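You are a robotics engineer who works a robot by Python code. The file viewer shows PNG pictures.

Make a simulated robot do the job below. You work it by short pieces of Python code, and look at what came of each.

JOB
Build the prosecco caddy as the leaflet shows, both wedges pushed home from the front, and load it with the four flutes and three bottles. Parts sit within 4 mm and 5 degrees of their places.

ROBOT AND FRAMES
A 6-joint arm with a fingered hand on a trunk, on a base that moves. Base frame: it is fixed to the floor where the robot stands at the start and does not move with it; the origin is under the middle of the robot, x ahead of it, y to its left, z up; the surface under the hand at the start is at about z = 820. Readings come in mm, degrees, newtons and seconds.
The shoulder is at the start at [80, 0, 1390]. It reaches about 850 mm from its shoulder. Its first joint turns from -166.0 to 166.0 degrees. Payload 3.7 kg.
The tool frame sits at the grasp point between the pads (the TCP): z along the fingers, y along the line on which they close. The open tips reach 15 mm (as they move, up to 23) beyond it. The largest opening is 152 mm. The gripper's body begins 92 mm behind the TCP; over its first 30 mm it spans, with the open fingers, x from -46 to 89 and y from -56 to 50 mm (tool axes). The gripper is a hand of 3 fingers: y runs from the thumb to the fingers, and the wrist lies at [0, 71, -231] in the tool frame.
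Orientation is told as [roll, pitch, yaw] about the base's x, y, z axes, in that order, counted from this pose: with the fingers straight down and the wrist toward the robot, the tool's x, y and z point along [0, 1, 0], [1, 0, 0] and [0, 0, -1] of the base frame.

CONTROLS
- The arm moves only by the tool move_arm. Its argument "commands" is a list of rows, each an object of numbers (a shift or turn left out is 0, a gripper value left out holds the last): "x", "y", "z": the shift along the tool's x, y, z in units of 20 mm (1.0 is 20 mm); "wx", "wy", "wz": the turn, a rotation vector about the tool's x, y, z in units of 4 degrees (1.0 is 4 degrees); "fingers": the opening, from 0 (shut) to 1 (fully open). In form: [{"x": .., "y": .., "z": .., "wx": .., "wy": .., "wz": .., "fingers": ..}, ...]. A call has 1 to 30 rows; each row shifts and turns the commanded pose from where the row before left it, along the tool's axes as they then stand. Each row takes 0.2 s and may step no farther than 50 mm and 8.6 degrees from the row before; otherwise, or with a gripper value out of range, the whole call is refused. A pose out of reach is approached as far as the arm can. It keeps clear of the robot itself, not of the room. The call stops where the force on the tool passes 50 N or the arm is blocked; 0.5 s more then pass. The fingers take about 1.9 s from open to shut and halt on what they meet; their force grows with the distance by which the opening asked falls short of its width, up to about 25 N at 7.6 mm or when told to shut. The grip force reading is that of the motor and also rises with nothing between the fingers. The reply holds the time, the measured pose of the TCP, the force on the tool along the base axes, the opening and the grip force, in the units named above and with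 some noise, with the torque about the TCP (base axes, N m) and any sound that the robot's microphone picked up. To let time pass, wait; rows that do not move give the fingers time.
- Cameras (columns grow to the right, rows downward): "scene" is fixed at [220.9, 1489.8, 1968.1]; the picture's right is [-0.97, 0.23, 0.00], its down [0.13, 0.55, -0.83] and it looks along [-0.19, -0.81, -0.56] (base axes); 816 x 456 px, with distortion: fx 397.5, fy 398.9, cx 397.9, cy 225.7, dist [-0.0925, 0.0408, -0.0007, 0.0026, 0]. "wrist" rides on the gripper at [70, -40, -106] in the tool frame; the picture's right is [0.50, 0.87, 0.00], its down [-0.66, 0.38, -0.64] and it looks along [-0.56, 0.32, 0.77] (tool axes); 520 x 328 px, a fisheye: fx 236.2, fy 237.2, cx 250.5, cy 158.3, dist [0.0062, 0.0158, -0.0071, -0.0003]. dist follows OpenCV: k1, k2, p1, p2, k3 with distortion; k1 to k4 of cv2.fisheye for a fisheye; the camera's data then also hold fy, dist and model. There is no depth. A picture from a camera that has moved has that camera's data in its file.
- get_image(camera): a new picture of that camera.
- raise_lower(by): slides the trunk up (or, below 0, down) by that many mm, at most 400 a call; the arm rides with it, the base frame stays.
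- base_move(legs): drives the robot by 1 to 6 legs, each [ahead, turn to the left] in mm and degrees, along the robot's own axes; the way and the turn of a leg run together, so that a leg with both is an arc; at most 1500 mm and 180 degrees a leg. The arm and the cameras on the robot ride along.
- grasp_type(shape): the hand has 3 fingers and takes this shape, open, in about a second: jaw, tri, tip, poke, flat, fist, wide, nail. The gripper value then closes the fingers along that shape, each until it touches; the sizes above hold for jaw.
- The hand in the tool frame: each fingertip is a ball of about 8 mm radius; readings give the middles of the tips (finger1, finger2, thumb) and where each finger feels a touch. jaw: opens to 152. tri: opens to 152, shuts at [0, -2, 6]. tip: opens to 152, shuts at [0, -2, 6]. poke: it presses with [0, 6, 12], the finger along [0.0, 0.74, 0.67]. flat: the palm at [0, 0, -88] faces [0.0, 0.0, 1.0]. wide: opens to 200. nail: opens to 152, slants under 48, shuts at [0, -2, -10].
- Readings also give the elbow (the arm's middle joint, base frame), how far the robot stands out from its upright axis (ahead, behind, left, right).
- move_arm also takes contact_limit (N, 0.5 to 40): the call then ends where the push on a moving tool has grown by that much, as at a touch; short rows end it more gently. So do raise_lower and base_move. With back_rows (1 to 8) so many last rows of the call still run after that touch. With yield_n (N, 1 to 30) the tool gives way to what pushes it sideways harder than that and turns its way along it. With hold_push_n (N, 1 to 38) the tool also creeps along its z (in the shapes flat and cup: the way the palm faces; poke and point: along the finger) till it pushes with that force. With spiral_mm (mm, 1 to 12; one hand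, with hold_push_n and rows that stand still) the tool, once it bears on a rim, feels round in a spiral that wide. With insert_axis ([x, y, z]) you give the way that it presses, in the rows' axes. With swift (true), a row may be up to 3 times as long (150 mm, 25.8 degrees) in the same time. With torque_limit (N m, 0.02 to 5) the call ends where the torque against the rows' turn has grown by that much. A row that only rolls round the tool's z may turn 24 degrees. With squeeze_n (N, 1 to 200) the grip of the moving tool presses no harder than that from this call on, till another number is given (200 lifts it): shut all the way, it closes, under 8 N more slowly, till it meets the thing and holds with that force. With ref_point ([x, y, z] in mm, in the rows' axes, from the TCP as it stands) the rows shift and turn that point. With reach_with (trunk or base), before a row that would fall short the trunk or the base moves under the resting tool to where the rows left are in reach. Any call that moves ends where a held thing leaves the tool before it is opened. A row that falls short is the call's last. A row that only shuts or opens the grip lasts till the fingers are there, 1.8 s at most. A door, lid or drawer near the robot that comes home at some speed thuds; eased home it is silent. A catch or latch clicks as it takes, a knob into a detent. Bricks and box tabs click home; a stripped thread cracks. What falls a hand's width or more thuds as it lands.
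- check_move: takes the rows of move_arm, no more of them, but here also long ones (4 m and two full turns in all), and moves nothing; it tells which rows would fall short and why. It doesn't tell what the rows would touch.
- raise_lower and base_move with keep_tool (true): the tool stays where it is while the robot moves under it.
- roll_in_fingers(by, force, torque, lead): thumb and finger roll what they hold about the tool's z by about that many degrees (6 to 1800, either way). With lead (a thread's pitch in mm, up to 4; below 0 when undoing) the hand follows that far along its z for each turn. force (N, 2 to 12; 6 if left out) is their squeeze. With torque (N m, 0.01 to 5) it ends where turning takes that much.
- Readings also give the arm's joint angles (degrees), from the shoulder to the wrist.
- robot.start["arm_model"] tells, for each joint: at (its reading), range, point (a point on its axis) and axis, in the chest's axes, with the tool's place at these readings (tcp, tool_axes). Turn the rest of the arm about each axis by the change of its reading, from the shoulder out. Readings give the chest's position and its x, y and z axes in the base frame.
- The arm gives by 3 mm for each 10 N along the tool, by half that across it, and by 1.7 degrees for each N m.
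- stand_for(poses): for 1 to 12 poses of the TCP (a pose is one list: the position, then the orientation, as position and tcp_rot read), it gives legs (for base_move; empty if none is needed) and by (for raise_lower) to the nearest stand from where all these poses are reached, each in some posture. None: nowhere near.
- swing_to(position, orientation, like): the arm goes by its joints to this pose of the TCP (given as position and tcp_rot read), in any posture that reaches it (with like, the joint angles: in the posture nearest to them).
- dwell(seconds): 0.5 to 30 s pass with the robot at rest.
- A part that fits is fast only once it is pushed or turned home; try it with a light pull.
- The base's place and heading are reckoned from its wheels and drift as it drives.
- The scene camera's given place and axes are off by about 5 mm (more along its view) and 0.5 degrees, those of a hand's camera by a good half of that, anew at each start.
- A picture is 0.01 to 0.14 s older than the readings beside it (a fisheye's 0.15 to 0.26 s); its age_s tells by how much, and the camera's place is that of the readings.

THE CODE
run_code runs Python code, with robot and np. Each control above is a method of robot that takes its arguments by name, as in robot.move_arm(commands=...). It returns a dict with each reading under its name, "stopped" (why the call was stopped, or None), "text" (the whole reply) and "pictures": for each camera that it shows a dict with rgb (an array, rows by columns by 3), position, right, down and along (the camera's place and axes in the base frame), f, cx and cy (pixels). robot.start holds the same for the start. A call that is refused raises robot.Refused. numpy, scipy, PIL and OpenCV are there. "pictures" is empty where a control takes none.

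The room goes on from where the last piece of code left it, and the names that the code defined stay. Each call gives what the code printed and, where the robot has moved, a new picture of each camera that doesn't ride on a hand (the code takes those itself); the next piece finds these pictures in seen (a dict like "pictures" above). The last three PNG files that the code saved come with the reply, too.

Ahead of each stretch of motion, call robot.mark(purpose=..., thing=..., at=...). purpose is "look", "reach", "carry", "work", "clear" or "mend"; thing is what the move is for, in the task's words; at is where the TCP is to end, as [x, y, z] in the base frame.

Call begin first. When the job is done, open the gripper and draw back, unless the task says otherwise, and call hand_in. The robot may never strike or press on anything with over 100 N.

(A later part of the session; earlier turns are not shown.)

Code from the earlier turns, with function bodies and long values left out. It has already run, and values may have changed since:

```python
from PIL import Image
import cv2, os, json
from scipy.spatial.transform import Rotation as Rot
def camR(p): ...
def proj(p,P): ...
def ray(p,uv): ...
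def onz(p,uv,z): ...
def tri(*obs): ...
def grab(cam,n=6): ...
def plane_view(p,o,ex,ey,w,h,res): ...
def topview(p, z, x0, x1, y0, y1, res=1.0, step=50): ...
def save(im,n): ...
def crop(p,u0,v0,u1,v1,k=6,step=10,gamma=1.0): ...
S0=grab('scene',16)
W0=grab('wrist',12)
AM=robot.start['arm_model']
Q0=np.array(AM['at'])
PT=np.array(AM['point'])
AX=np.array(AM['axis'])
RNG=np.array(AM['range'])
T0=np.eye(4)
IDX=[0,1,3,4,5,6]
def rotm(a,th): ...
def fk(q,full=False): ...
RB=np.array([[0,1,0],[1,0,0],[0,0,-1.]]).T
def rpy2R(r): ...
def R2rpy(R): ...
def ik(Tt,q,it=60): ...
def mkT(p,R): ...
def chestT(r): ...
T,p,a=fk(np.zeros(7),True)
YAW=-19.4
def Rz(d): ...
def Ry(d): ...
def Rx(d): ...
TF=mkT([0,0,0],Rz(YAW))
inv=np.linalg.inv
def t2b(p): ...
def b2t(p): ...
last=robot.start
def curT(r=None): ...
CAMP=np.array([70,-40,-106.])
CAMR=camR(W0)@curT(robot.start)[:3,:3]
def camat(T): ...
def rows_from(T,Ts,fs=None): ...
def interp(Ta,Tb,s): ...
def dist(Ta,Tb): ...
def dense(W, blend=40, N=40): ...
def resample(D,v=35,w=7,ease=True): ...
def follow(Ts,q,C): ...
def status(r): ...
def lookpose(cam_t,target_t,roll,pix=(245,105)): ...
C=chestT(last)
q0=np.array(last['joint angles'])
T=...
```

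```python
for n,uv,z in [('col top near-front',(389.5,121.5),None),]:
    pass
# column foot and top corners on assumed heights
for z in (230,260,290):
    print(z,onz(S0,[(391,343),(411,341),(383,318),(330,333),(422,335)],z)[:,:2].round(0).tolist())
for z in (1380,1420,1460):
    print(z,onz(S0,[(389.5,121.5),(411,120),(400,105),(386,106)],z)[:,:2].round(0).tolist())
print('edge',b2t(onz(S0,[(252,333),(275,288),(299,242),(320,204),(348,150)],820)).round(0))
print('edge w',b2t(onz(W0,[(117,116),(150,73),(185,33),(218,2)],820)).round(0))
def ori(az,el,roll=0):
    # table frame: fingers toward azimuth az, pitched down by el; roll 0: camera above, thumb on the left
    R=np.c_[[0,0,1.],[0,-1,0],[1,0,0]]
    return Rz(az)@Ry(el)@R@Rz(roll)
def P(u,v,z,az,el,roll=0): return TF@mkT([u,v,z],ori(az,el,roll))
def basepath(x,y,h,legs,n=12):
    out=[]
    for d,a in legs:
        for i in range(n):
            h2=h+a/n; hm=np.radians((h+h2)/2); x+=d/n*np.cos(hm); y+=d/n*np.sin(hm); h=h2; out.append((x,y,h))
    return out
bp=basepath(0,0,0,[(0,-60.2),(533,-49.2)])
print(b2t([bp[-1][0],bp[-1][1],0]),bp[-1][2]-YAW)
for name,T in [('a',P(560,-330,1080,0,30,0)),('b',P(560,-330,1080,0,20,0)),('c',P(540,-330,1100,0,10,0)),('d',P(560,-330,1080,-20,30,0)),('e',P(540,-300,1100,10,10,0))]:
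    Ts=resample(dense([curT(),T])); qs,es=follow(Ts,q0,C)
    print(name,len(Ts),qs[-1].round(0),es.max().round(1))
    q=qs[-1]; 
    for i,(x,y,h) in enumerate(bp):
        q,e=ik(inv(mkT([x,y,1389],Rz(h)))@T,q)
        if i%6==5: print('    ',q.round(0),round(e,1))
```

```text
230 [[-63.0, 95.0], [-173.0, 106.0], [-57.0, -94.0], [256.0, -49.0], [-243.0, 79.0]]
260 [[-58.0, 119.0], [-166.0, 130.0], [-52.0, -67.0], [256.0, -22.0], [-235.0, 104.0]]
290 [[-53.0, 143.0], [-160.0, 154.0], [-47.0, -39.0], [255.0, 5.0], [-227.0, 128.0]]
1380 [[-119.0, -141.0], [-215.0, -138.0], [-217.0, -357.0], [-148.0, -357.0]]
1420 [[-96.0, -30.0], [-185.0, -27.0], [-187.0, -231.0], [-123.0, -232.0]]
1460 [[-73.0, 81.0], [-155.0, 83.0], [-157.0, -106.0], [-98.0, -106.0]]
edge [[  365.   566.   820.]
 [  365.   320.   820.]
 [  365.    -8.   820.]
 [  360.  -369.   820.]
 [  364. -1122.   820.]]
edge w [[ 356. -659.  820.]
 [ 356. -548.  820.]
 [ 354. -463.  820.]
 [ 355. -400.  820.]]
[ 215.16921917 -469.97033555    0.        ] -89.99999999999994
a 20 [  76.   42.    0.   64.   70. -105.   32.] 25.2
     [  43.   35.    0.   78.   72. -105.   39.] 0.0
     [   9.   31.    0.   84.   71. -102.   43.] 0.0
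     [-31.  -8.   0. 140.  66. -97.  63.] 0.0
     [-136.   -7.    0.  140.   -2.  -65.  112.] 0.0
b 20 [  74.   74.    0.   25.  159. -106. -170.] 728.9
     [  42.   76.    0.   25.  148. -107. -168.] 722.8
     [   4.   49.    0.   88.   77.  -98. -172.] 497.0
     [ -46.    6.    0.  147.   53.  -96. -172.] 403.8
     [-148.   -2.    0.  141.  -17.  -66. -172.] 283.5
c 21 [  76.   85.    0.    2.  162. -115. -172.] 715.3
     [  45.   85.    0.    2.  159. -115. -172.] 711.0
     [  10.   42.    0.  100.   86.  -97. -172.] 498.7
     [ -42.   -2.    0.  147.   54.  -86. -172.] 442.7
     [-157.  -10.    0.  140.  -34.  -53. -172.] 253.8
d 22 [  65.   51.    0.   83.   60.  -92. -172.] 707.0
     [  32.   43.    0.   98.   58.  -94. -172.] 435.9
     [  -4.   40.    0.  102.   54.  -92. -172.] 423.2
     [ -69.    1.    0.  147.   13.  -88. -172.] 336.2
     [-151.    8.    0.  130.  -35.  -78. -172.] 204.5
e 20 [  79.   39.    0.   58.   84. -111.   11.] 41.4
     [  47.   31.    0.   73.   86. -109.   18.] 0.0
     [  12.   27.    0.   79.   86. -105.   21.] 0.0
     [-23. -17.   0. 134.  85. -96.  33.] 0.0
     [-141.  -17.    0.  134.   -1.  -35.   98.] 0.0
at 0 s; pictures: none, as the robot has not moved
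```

```python
bp=basepath(0,0,0,[(286.6,-109.4)])
print(b2t([bp[-1][0],bp[-1][1],0]),bp[-1][2]-YAW)
LEAF=t2b([[853,-266,1076],[853,-680,1076],[690,-680,820],[690,-266,820]])
for name,T in [('a',P(610,-280,1050,0,20,0)),('b',P(620,-270,1050,-5,20,0)),('c',P(600,-290,1060,-5,20,0)),('d',P(620,-300,1050,-10,20,0)),('e',P(620,-300,1050,-10,25,-15)),('f',P(630,-300,1050,0,25,-30)),('g',P(630,-300,1050,0,25,-20))]:
    for mid in (None,):
        Ts=resample(dense([curT(),T])); qs,es=follow(Ts,q0,C)
        print(name,len(Ts),qs[-1].round(0),es.max().round(1),es[-1].round(1),'minJ6',qs[:,5].min().round(0),proj(camat(T),LEAF).round(0).tolist())
        q=qs[-1]; 
        for i,(x,y,h) in enumerate(bp):
            q,e=ik(inv(mkT([x,y,1389],Rz(h)))@T,q)
            if i%6==5: print('    ',q.round(0),round(e,1))
```

```text
[ 200.1688496  -141.72744561    0.        ] -90.00000000000003
a 20 [  68.   75.    0.   25.  147. -107. -168.] 750.9 749.6 minJ6 -109.0 [[283.0, -22.0], [446.0, 126.0], [360.0, 234.0], [180.0, 167.0]]
     [  13.   26.    0.  122.   82. -103. -172.] 454.8
     [ -66.    9.    0.  145.   61.  -93. -172.] 419.3
b 21 [ 66.  32.   0.  68.  74. -87.  24.] 38.1 0.0 minJ6 -115.0 [[276.0, -25.0], [440.0, 114.0], [360.0, 224.0], [180.0, 174.0]]
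     [ 17.   6.   0. 108.  76. -96.  37.] 0.0
     [-63. -11.   0. 126.  64. -74.  46.] 0.0
c 21 [ 70.  33.   0.  69.  75. -90.  25.] 38.1 0.0 minJ6 -115.0 [[258.0, -30.0], [429.0, 105.0], [351.0, 215.0], [170.0, 161.0]]
     [  22.    7.    0.  109.   78. -100.   38.] 0.0
     [-56. -11.   0. 129.  67. -81.  45.] 0.0
d 21 [ 68.  33.   0.  66.  73. -83.  24.] 29.2 0.0 minJ6 -115.0 [[238.0, -43.0], [425.0, 91.0], [350.0, 207.0], [157.0, 169.0]]
     [ 19.   7.   0. 107.  75. -93.  37.] 0.0
     [-60. -11.   0. 126.  63. -72.  47.] 0.0
e 19 [ 66.  36.   0.  68.  61. -90.  22.] 13.8 0.0 minJ6 -115.0 [[278.0, -53.0], [413.0, 124.0], [313.0, 213.0], [138.0, 135.0]]
     [  17.   10.    0.  111.   64. -102.   35.] 0.0
     [-62.  -6.   0. 130.  52. -86.  49.] 0.0
f 17 [  59.   78.    0.   25.  164. -105. -170.] 794.3 794.3 minJ6 -115.0 [[322.0, -10.0], [385.0, 194.0], [263.0, 252.0], [122.0, 116.0]]
     [   7.   77.    0.   25.  164. -106. -171.] 765.3
     [ -84.   22.    0.  138.   42. -114. -172.] 464.3
g 18 [ 67.  45.   0.  52.  59. -96.   7.] 46.1 0.0 minJ6 -115.0 [[309.0, -23.0], [410.0, 175.0], [295.0, 249.0], [135.0, 134.0]]
     [  17.   17.    0.  102.   65. -111.   24.] 0.0
     [-58.   0.   0. 124.  57. -98.  38.] 0.0
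at 0 s; pictures: none, as the robot has not moved
```

```python
rng=np.random.default_rng(0)
def iks(T,C,n=14,seeds=()):
    sols=[]
    for k in range(n+len(seeds)):
        if k<len(seeds): q=np.array(seeds[k],float)
        else:
            q=rng.uniform(RNG[:,0],RNG[:,1]); pl=(inv(C)@T@[0,71,-231,1])[:3]-[80,0,0]
            q[0]=np.clip(-np.degrees(np.arctan2(pl[1],pl[0])),-164,164); q[1]=rng.uniform(0,60); q[3]=rng.uniform(40,110)
        q,e=ik(inv(C)@T,q,40)
        if e<0.3 and not any(np.abs(q-s).max()<3 for s in sols): sols.append(q)
    return sols
def margin(q): 
    m=np.minimum(q-RNG[:,0],RNG[:,1]-q); m[3]=min(q[3]-25,147-q[3]); return m[IDX].min()
mask=np.zeros((328,520),np.uint8)
for poly in ([(110,62),(130,72),(115,150),(150,285),(85,290),(63,150),(85,80)],[(372,58),(400,70),(424,140),(400,290),(330,290),(372,150),(358,75)],[(233,210),(260,210),(262,275),(230,275)],[(60,327),(90,285),(160,283),(200,268),(290,275),(400,290),(415,327)]):
    cv2.fillPoly(mask,[np.array(poly)],1)
mask[W0['rgb'].sum(2)<12]=1
gu,gv=np.meshgrid(np.linspace(0.03,0.97,12),np.linspace(0.03,0.97,9))
LG=LEAF[0]+gu[...,None]*(LEAF[1]-LEAF[0])+gv[...,None]*(LEAF[3]-LEAF[0])
def vis(T,G):
    m=proj(camat(T),G); ok=(m[...,0]>2)&(m[...,0]<517)&(m[...,1]>2)&(m[...,1]<325)
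    mi=np.clip(m.round().astype(int),0,[519,327]); return ok&(mask[mi[...,1],mi[...,0]]==0),m
C2=mkT([bp[-1][0],bp[-1][1],1389],Rz(bp[-1][2]))
res=[]
for k in range(4000):
    par=[rng.uniform(560,700),rng.uniform(-450,-220),rng.uniform(990,1100),rng.uniform(-30,20),rng.uniform(-5,35),rng.uniform(-45,20)]
    T=P(*par); w=(T@[0,71,-231,1])[:3]
    if np.linalg.norm(w-[79,0,1389])>595: continue
    ok,m=vis(T,LG)
    sc=np.linalg.norm(m[4,6]-m[4,5])*np.linalg.norm(m[5,5]-m[4,5])
    res.append((ok.mean()**3*sc,ok.mean(),sc,par))
res.sort(key=lambda r:-r[0]); n=0
for r in res[:60]:
    T=P(*r[3]); q,e=ik(inv(C)@T,[66,32,0,68,74,-87,24]); q2,e2=ik(inv(C2)@T,[-63,-11,0,126,64,-74,46])
    if e<0.3 and e2<0.3:
        print(np.round(r[:3],2),np.round(r[3]),q.round(0),q2.round(0)); n+=1
        if n>10: break
```

```text
[449.     0.99 461.71] [ 604. -347. 1053.  -27.    5.   16.] [ 68.  26.   0.  63.  98. -60.  10.] [-65. -19.   0. 116.  91. -36.  19.]
[447.19   0.95 515.52] [ 630. -341. 1025.  -28.    3.   15.] [ 64.  30.   0.  47. 107. -59.  -6.] [-70. -15.   0. 106. 102. -31.   4.]
[424.64   0.96 475.54] [ 646. -342. 1071.  -22.   10.   12.] [ 65.  33.   0.  59.  89. -62.  17.] [-65. -11.   0. 119.  71. -45.  42.]
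[419.37   0.94 497.81] [ 608. -349. 1034.  -29.    5.   16.] [ 67.  27.   0.  56. 102. -59.   3.] [-66. -18.   0. 112.  97. -34.  11.]
[418.6    0.94 496.9 ] [ 600. -350. 1035.  -21.    8.   14.] [ 71.  30.   0.  54.  95. -69.   8.] [-56. -18.   0. 114.  89. -52.  22.]
[412.75   0.89 587.69] [ 648. -383. 1059.  -22.   12.    4.] [ 68.  43.   0.  41.  86. -67.   7.] [-56.  -7.   0. 116.  69. -57.  39.]
[407.69   0.9  562.71] [ 663. -407. 1093.  -29.   18.   18.] [ 66.  44.   0.  49.  85. -56.  29.] [-60.  -2.   0. 121.  57. -49.  68.]
[399.78   0.94 488.79] [ 654. -352. 1082.  -19.    5.   11.] [ 67.  39.   0.  46.  95. -68.   6.] [-61.  -8.   0. 116.  79. -51.  32.]
[396.8    0.99 408.03] [ 611. -347. 1099.  -26.   11.   15.] [ 67.  27.   0.  76.  83. -61.  33.] [-64. -16.   0. 130.  63. -44.  54.]
[393.54   0.98 416.23] [ 638. -327. 1090.  -26.   16.   18.] [ 63.  28.   0.  76.  78. -57.  42.] [-72. -12.   0. 129.  49. -40.  72.]
[391.94   0.96 438.93] [ 597. -352. 1069.  -25.    4.   11.] [ 70.  27.   0.  65.  93. -65.  12.] [-58. -19.   0. 121.  84. -46.  24.]
at 0 s; pictures: none, as the robot has not moved
```

```python
OBS={}
def cyl(n,u,v,r,z1,z0=820): OBS[n]=('c',u,v,r,z0,z1)
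def box(n,c,h,R=np.eye(3)): OBS[n]=('b',np.array(c,float),np.array(h,float),R)
box('table',[660,-400,805],[303,1000,15]); box('wall',[1010,-400,1200],[50,1500,1200])
box('board',[540,-326,835],[100,200,15])
box('leaflet',[775,-473,948],[4,210,154],Ry(32.5))
cyl('fluteGR',551,-622,38,1005); cyl('bottleR1',428,-655,25,995); cyl('bottleR2',540,-745,25,995)
for n,uv in [('fluteGL',(271.5,254)),('bottleL',(250.5,254.5)),('fluteP1',(250,282.5)),('fluteP2',(241,304)),('pot',(222,243)),('colander',(188,297)),('wedge1',(272,269)),('wedge2',(150,298))]:
    print(n,b2t(onz(S0,uv,820)).round(0))
def sd(o,Pt):
    if o[0]=='c':
        a=np.hypot(Pt[:,0]-o[1],Pt[:,1]-o[2])-o[3]; b=np.maximum(Pt[:,2]-o[5],o[4]-Pt[:,2]); d=np.c_[a,b]
    else: d=np.abs((Pt-o[1])@o[3])-o[2]
    return np.linalg.norm(np.maximum(d,0),axis=1)+np.minimum(d.max(1),0)
def seg(a,b,r,n,name): return [(np.array(a)*(1-s)+np.array(b)*s,r,name) for s in np.linspace(0,1,n)]
def hand_spheres(w):
    f=w/152; S=[]
    S+=seg([0,25,-177],[0,0,-135],50,3,'palm')+seg([70,-40,-118],[50,-28,-135],24,2,'camera')
    for sx in (1,-1):
        tip=np.array([sx*(7+66*f),4+38*f,6]); kn=np.array([sx*(22+46*f),32+14*f,-35-3*f]); rt=np.array([sx*32,25,-95])
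        S+=seg(tip,kn,9,5,'finger')+seg(kn,rt,13,5,'fingerbase')
    tip=np.array([0,-8-76*f,6]); kn=np.array([0,-38-42*f,-35-3*f]); rt=np.array([0,-38,-95])
    S+=seg(tip,kn,9,5,'thumb')+seg(kn,rt,13,5,'thumbbase')
    return S
def clearance(Ts,qs,C,w=152,ignore=(),top=4):
    best={}
    for i,(T,q) in enumerate(zip(Ts,qs)):
        _,p,a=fk(q,True); p=p@C[:3,:3].T+C[:3,3]; a=a@C[:3,:3].T
        S=seg(p[1],p[2],58,6,'upper')+seg(p[2],p[3],52,2,'elbow')+seg(p[3],p[4],48,5,'fore')+seg(p[4]-a[5]*115,p[5],48,5,'wrist')
        ww=w[i] if hasattr(w,'__len__') else w
        S+=[(T[:3,:3]@c+T[:3,3],r,n) for c,r,n in hand_spheres(ww)]
        Pt=b2t([s[0] for s in S]); rr=np.array([s[1] for s in S])
        for n,o in OBS.items():
            if n in ignore: continue
            d=sd(o,Pt)-rr; j=d.argmin()
            if n not in best or d[j]<best[n][0]: best[n]=(round(float(d[j])),S[j][2],i)
    return sorted(best.items(),key=lambda kv:kv[1][0])[:top]
def jdense(Ta,qa,Tb,qb,C,lift=0,N=40):
    Ea=inv(C@fk(qa))@Ta; Eb=inv(C@fk(qb))@Tb; D=[]
    for s in np.linspace(0,1,N):
        T=C@fk(qa*(1-s)+qb*s)@interp(Ea,Eb,s); T[2,3]+=lift*np.sin(np.pi*s); D.append(T)
    return D
def check(Ts,w=152,ignore=(),r=None,top=4):
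    r=r or last; C=chestT(r); qs,es=follow(Ts,np.array(r['joint angles']),C)
    dq=np.abs(np.diff(np.r_[[r['joint angles']],qs],axis=0)).max()
    print('rows',len(Ts),'ikerr',es.max().round(1),'margin',min(margin(q) for q in qs).round(0),'maxdq',dq.round(0),'qend',qs[-1].round(0),clearance(Ts,qs,C,w,ignore,top))
    return qs
def run(Ts,fs=None,start=None,**kw):
    global last
    T=curT() if start is None else start
    rows=rows_from(T,Ts,fs)
    for i in range(0,len(rows),30):
        last=robot.move_arm(commands=rows[i:i+30],**kw)
        if last['stopped']: break
    status(last); return last
TL1=P(630,-341,1030,-27,4,15)
q1,e=ik(inv(C)@TL1,[64,30,0,47,107,-59,-6]); print(q1,e)
Ts=resample(jdense(curT(),q0,TL1,q1,C,lift=15),v=40,w=8)
qs=check(Ts)
print(robot.check_move(commands=rows_from(curT(),Ts))['text'])
```

```text
fluteGL [[466.  99. 820.]]
bottleL [[565. 114. 820.]]
fluteP1 [[486. 300. 820.]]
fluteP2 [[471. 428. 820.]]
pot [[746.  44. 820.]]
colander [[713. 419. 820.]]
wedge1 [[423. 202. 820.]]
wedge2 [[873. 447. 820.]]
[ 64.82200625  30.56188402   0.          48.21429586 104.48462007
 -59.49729154  -2.97673569] 0.0017919977792589267
rows 24 ikerr 0.0 margin -2.0 maxdq 8.0 qend [ 65.  31.   0.  48. 104. -59.  -3.] [('board', (65, 'thumb', 7)), ('table', (95, 'thumb', 7)), ('leaflet', (101, 'thumb', 15)), ('fluteGR', (121, 'finger', 0))]
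every row is in reach
fingertips at the last pose, as now bent (base frame): [[445.0, -578.0, 1089.0], [465.0, -545.0, 949.0], [545.0, -479.0, 1051.0]]
at 0 s; pictures: scene
```

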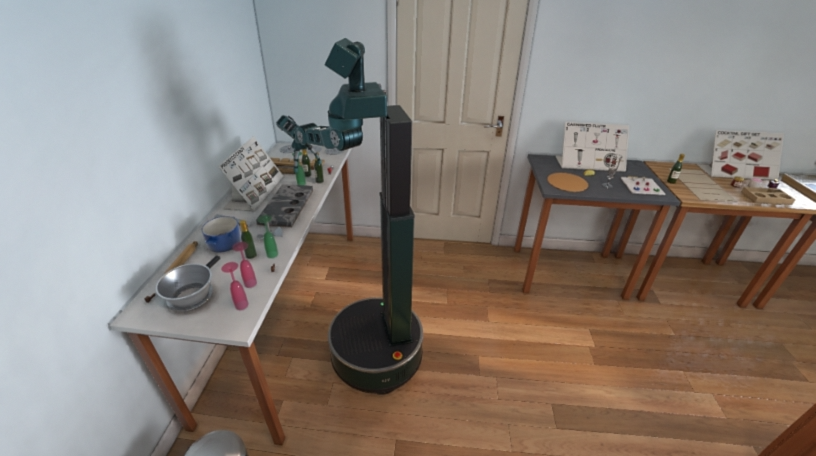

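```python
Ts=resample(jdense(curT(),q0,TL1,q1,C,lift=55),v=40,w=8)
qs=check(Ts)
if qs[:,5].min()>-113:
    robot.mark(purpose='look',thing='leaflet',at=TL1[:3,3].round().tolist())
    run(Ts)
    W1=grab('wrist',16)
    save(cv2.resize(W1['rgb'],None,fx=3,fy=3,interpolation=cv2.INTER_CUBIC),'w.png')
    ex=(LEAF[1]-LEAF[0]); ex/=np.linalg.norm(ex); ey=LEAF[3]-LEAF[0]; ey/=np.linalg.norm(ey)
    save(plane_view(W1,LEAF[0]-20*ex-20*ey,ex,ey,460,350,0.3),'a.png')
```

```text
rows 24 ikerr 0.0 margin -1.0 maxdq 8.0 qend [ 65.  31.   0.  48. 104. -59.  -3.] [('board', (89, 'finger', 23)), ('leaflet', (116, 'thumb', 17)), ('table', (119, 'finger', 23)), ('fluteGR', (122, 'finger', 0))]
stopped None | t 5.5 | tab [ 628.7 -339.8 1030.5] rpy [85.9, 14.9, -137.6] F(tab) [-0.7  0.6 -1.1] w 151.8 g 0.0 q [64.8, 30.1, 0.0, 48.7, 104.6, -59.3, -3.1]
   joints allow a turn about the tool's z of [60.0, -250.0]
at 5 s; pictures: scene, w.png, a.png
```

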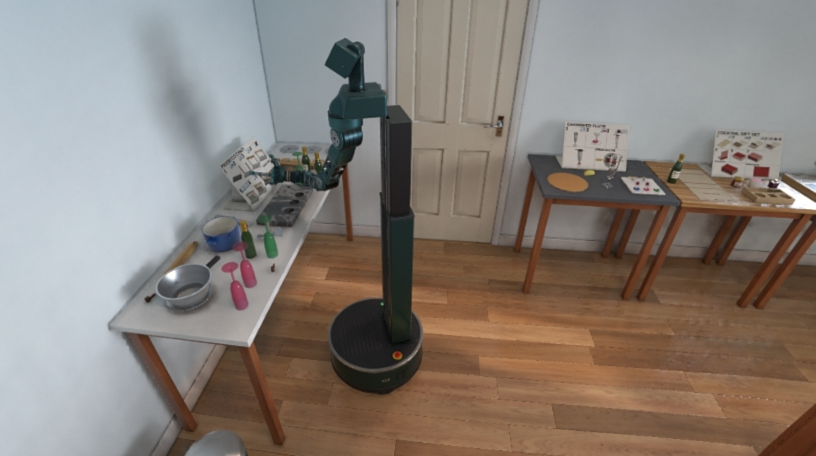

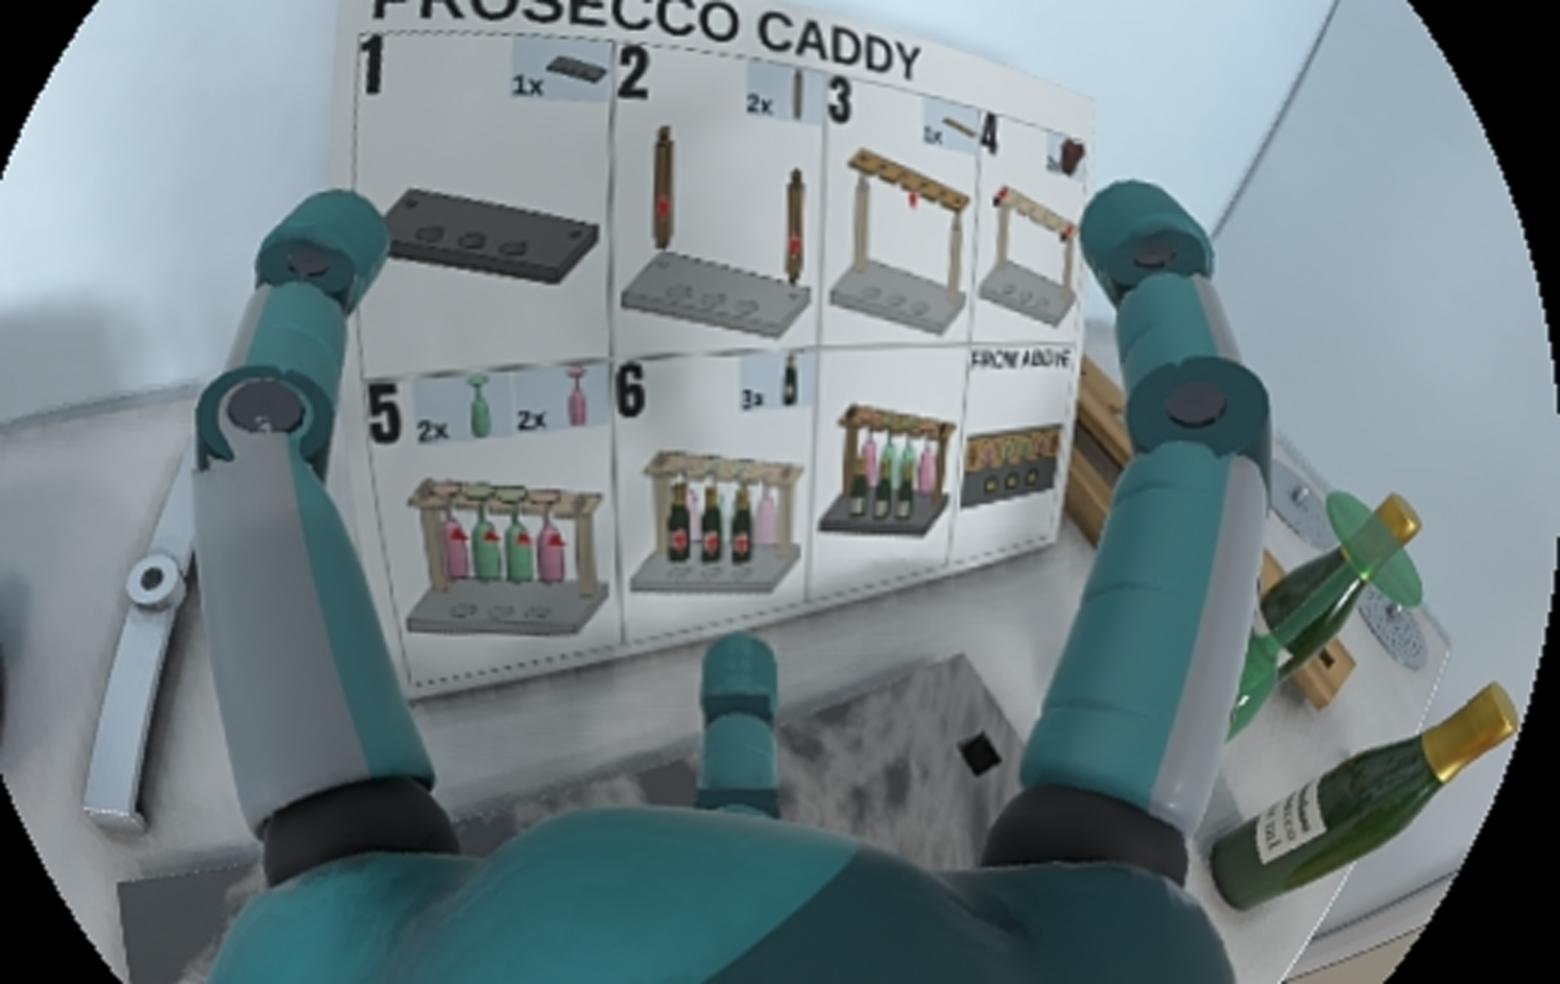

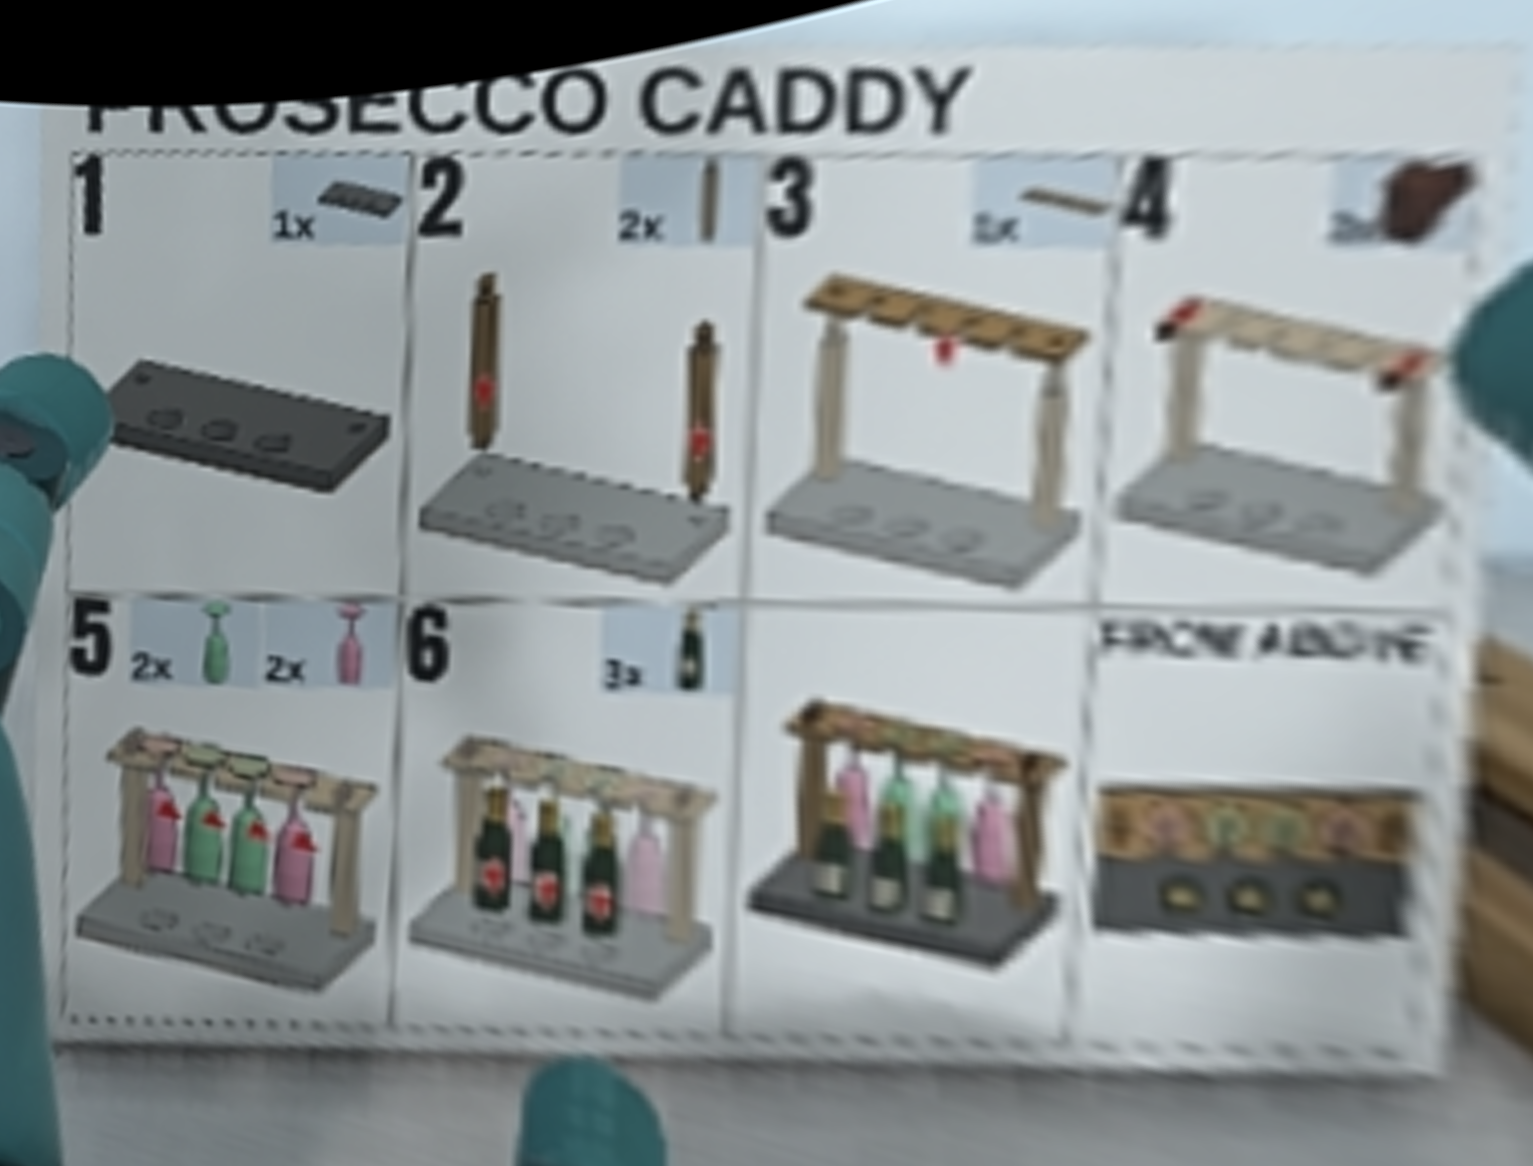

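```python
save(crop(W1,200,5,370,120,9),'a.png')
save(crop(W1,340,100,520,310,6),'b.png')
S1=grab('scene',16)
save(crop(S1,255,130,345,200,14),'c.png')
for n,a,b in [('sockR',(266.5,151.5),(326,251)),('BR',(273,174),(320,217.5)),('leafBR',(233,211),(352,180))]:
    X,e=tri((W0,a),(W1,b)); print(n,b2t(X).round(1),e)
```

```text
sockR [ 585.2 -504.1  833.1] [0.8, 0.8]
BR [ 637.4 -529.3  832.9] [2.1, 2.1]
leafBR [ 692.2 -687.6  812. ] [3.3, 3.3]
at 5 s; pictures: a.png, b.png, c.png
```

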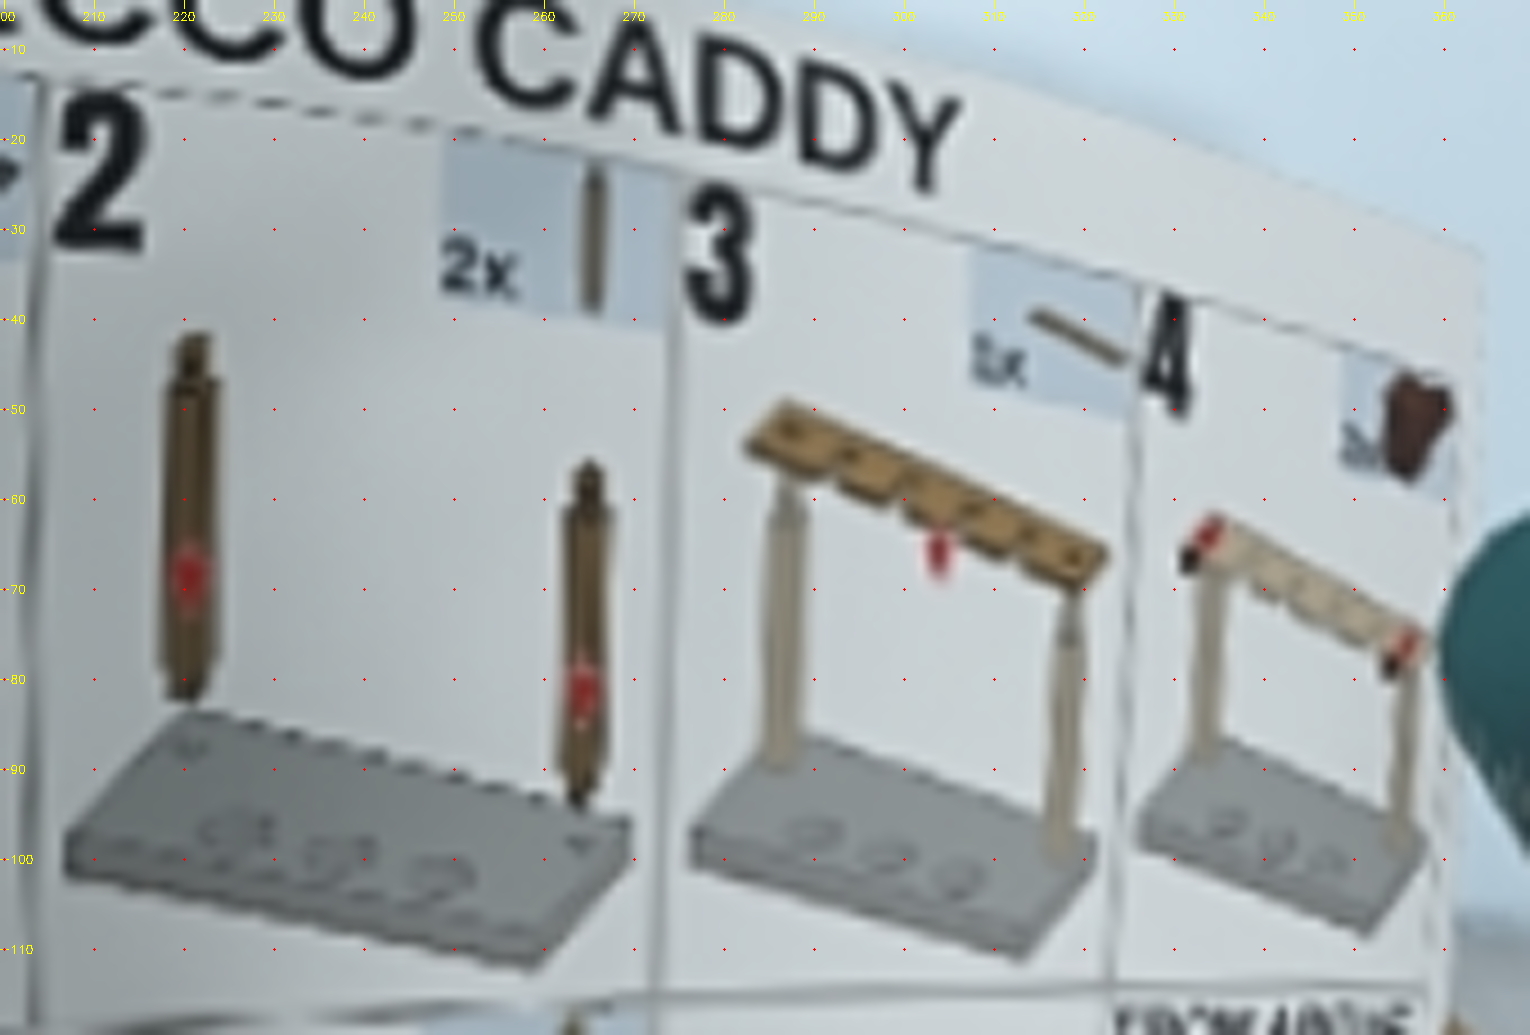

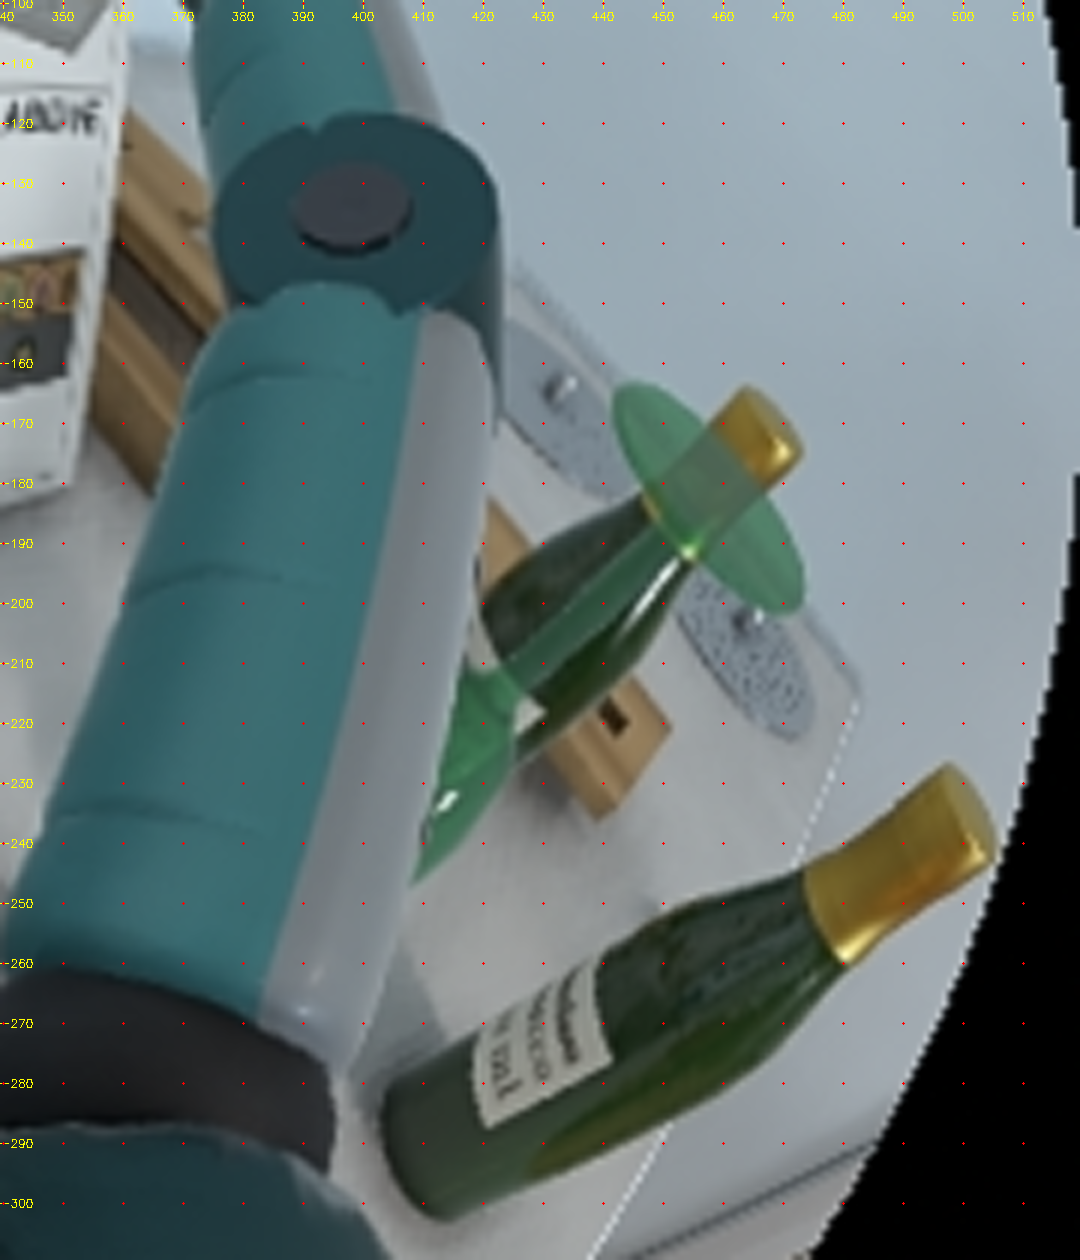

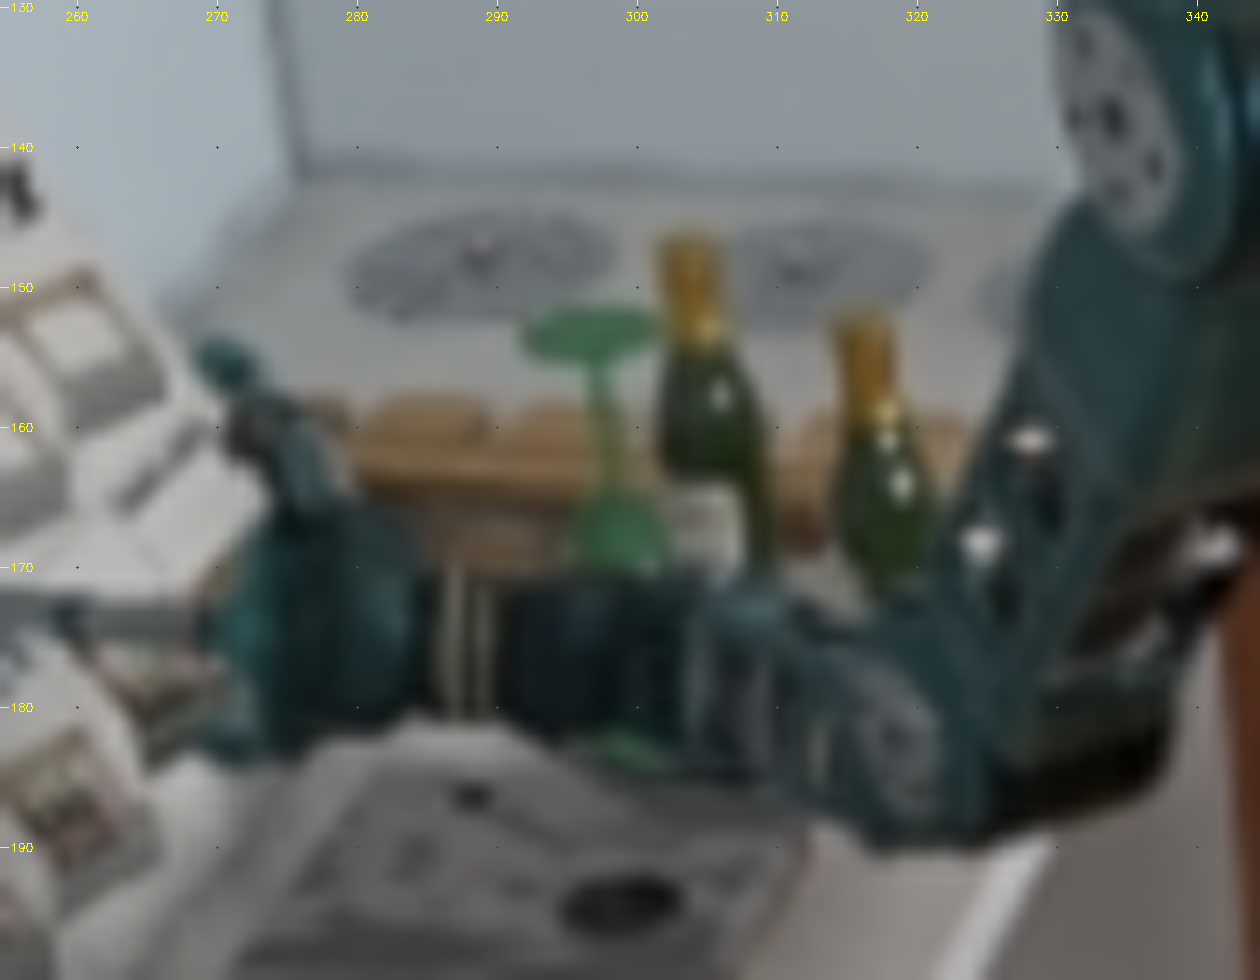

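```python
S=dict(S0); S['rgb']=((S0['rgb'].astype(float)+S1['rgb'])/2).astype(np.uint8)
def tview(p,z,u0,u1,v0,v1,res=1.0,step=50,gamma=1.0):
    im=plane_view(p,t2b([u1,v1,z]),-TF[:3,1],-TF[:3,0],v1-v0,u1-u0,res).copy()
    if gamma!=1: im=(255*(im/255.)**gamma).astype(np.uint8)
    for x in np.arange(np.ceil(u0/step)*step,u1,step):
        r=int(round((u1-x)/res)); cv2.line(im,(0,r),(12,r),(255,255,0),1); cv2.putText(im,str(int(x)),(14,r+4),0,0.4,(255,255,0),1)
        for y in np.arange(np.ceil(v0/step)*step,v1,step):
            c=int(round((v1-y)/res)); cv2.drawMarker(im,(c,r),(255,0,0),cv2.MARKER_CROSS,5,1)
    for y in np.arange(np.ceil(v0/step)*step,v1,step):
        c=int(round((v1-y)/res)); cv2.line(im,(c,0),(c,12),(255,255,0),1); cv2.putText(im,str(int(y)),(c-15,24),0,0.4,(255,255,0),1)
    return im
save(tview(S,820,330,1030,-300,700,0.7,50),'a.png')
save(crop(S,100,290,300,456,6,10),'b.png')
save(crop(S,135,228,215,310,14,10,0.8),'c.png')
```

```text
at 5 s; pictures: a.png, b.png, c.png
```

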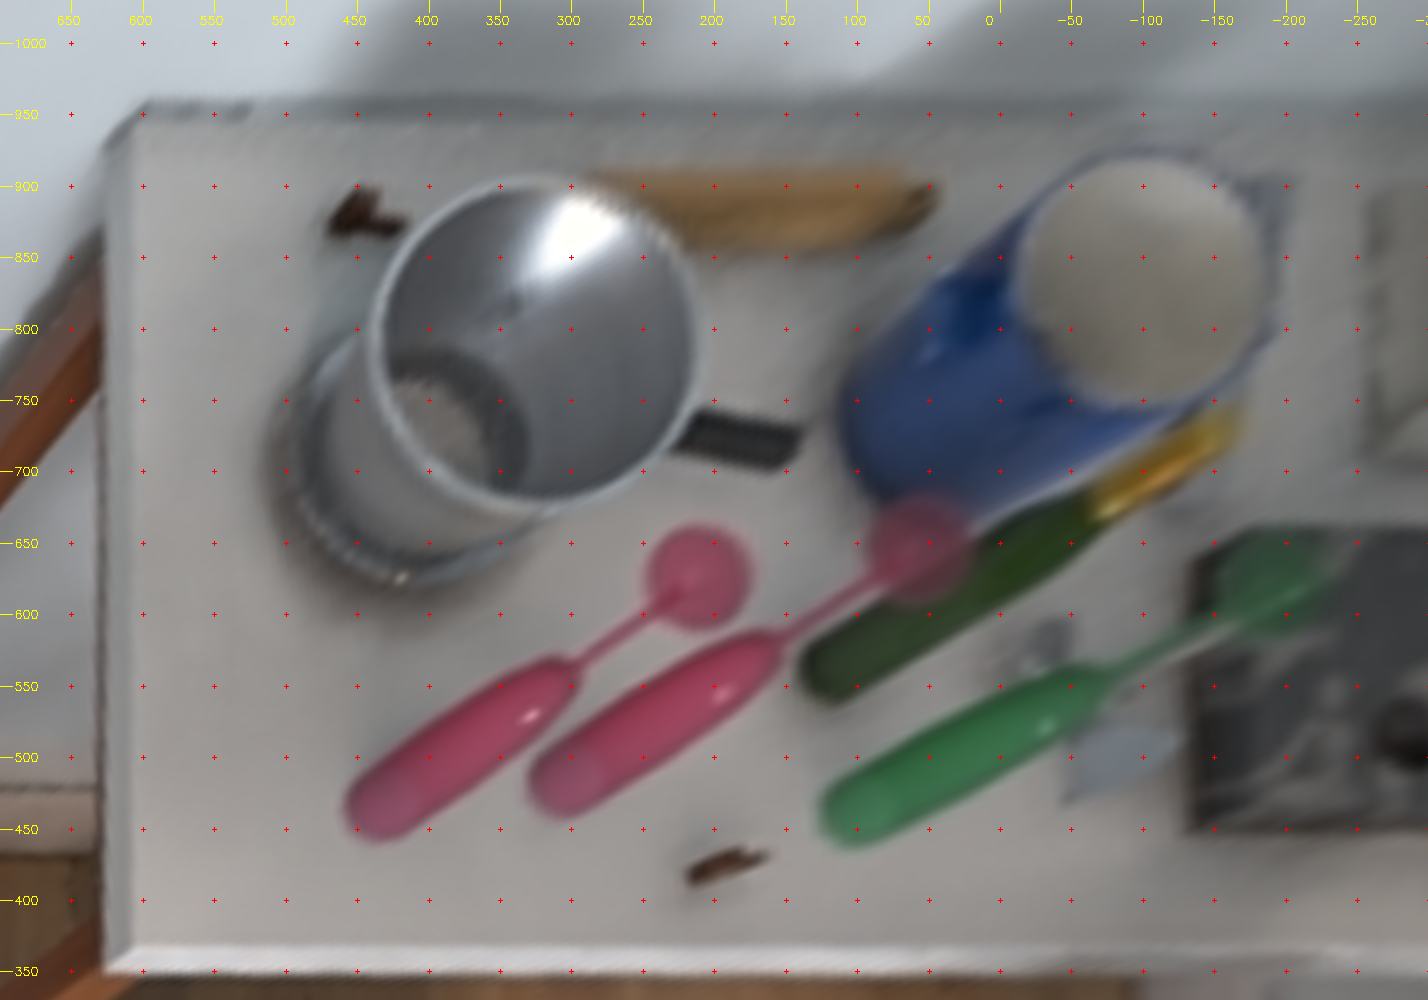

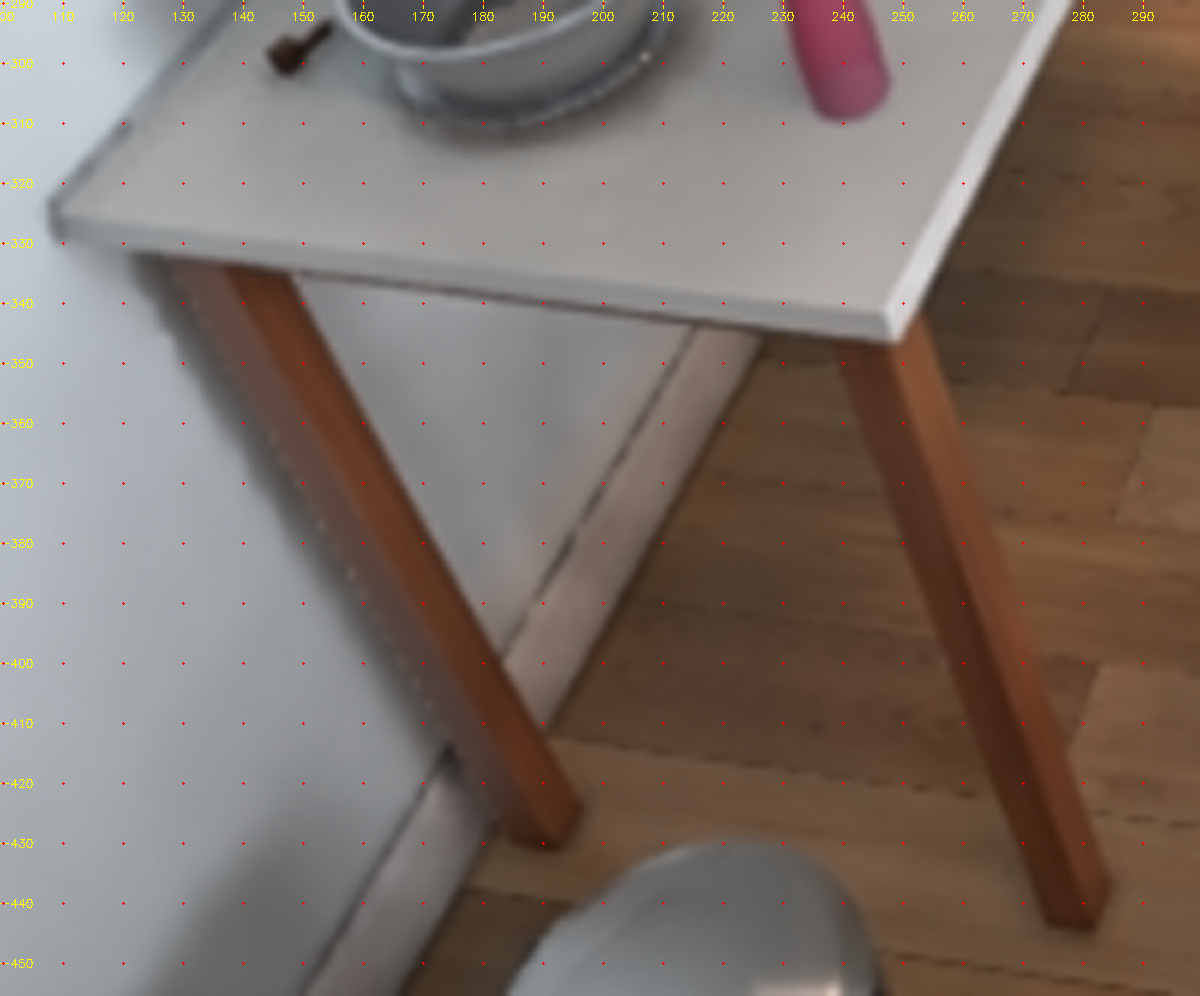

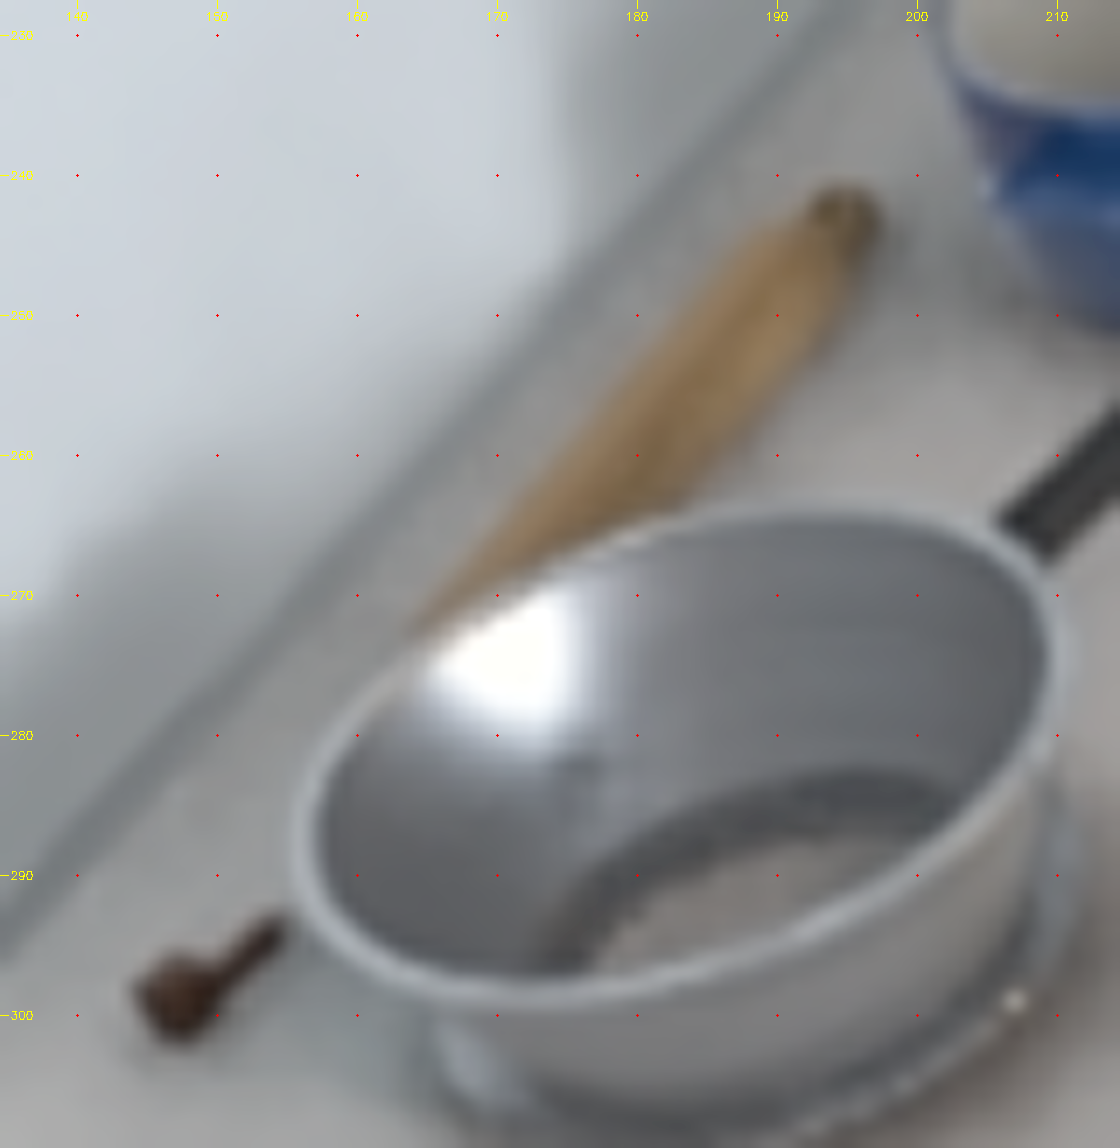

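```python
print('skirting',b2t(onz(S,[(225,348),(192,412),(180,430),(166,456)],0)).round(0))
print('legs',b2t(onz(S,[(282,444),(273,444),(193,431),(196,424)],0)).round(0), b2t(onz(S,[(346,240),(352,240)],0)).round(0))
print('back edge W0',b2t(onz(W0,[(440,171),(480,144),(510,116)],820)).round(0))
print('back edge W1',b2t(onz(W1,[(5,141),(30,134),(60,128)],820)).round(0))
print('board W1',b2t(onz(W1,[(39.5,294),(320,217.5),(326,251)],838)).round(1))
print('board W0',b2t(onz(W0,[(455,60),(273,174),(266.5,151.5),(437,39.5),(194.5,104.5)],838)).round(1))
X,e=tri((W0,(455.5,60)),(W1,(39.5,294))); print(b2t(X),e)
X,e=tri((W0,(458,119)),(W1,(51,193))); print('ring',b2t(X),e)
X,e=tri((W0,(192,251)),(W1,(457.5,182))); print('fluteGR foot',b2t(X),e)
X,e=tri((W0,(150,263.5)),(W1,(468.5,169))); print('bottleR2 top',b2t(X),e)
```

```text
skirting [[950.  51.   0.]
 [936. 479.   0.]
 [947. 581.   0.]
 [945. 713.   0.]]
legs [[396. 576.   0.]
 [441. 582.   0.]
 [877. 576.   0.]
 [880. 539.   0.]] [[  444. -1143.     0.]
 [  393. -1148.     0.]]
back edge W0 [[ 927. -208.  820.]
 [ 930.  -69.  820.]
 [ 912.   54.  820.]]
back edge W1 [[ 938.   -4.  820.]
 [ 945.  -64.  820.]
 [ 948. -132.  820.]]
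board W1 [[ 634.4 -125.8  838. ]
 [ 637.2 -527.2  838. ]
 [ 585.  -501.   838. ]]
board W0 [[ 635.7 -129.5  838. ]
 [ 631.1 -524.7  838. ]
 [ 581.2 -501.1  838. ]
 [ 581.1 -155.7  838. ]
 [ 439.2 -527.2  838. ]]
[ 633.79928706 -128.89481651  840.9       ] [1.4, 1.4]
ring [ 793.16641353 -134.37012485  818.2       ] [0.7, 0.7]
fluteGR foot [ 540.39207209 -606.96459404 1008.8       ] [2.3, 2.3]
bottleR2 top [ 539.19837094 -727.61108209 1001.7       ] [3.4, 3.4]
at 5 s; pictures: none, as the robot has not moved
```

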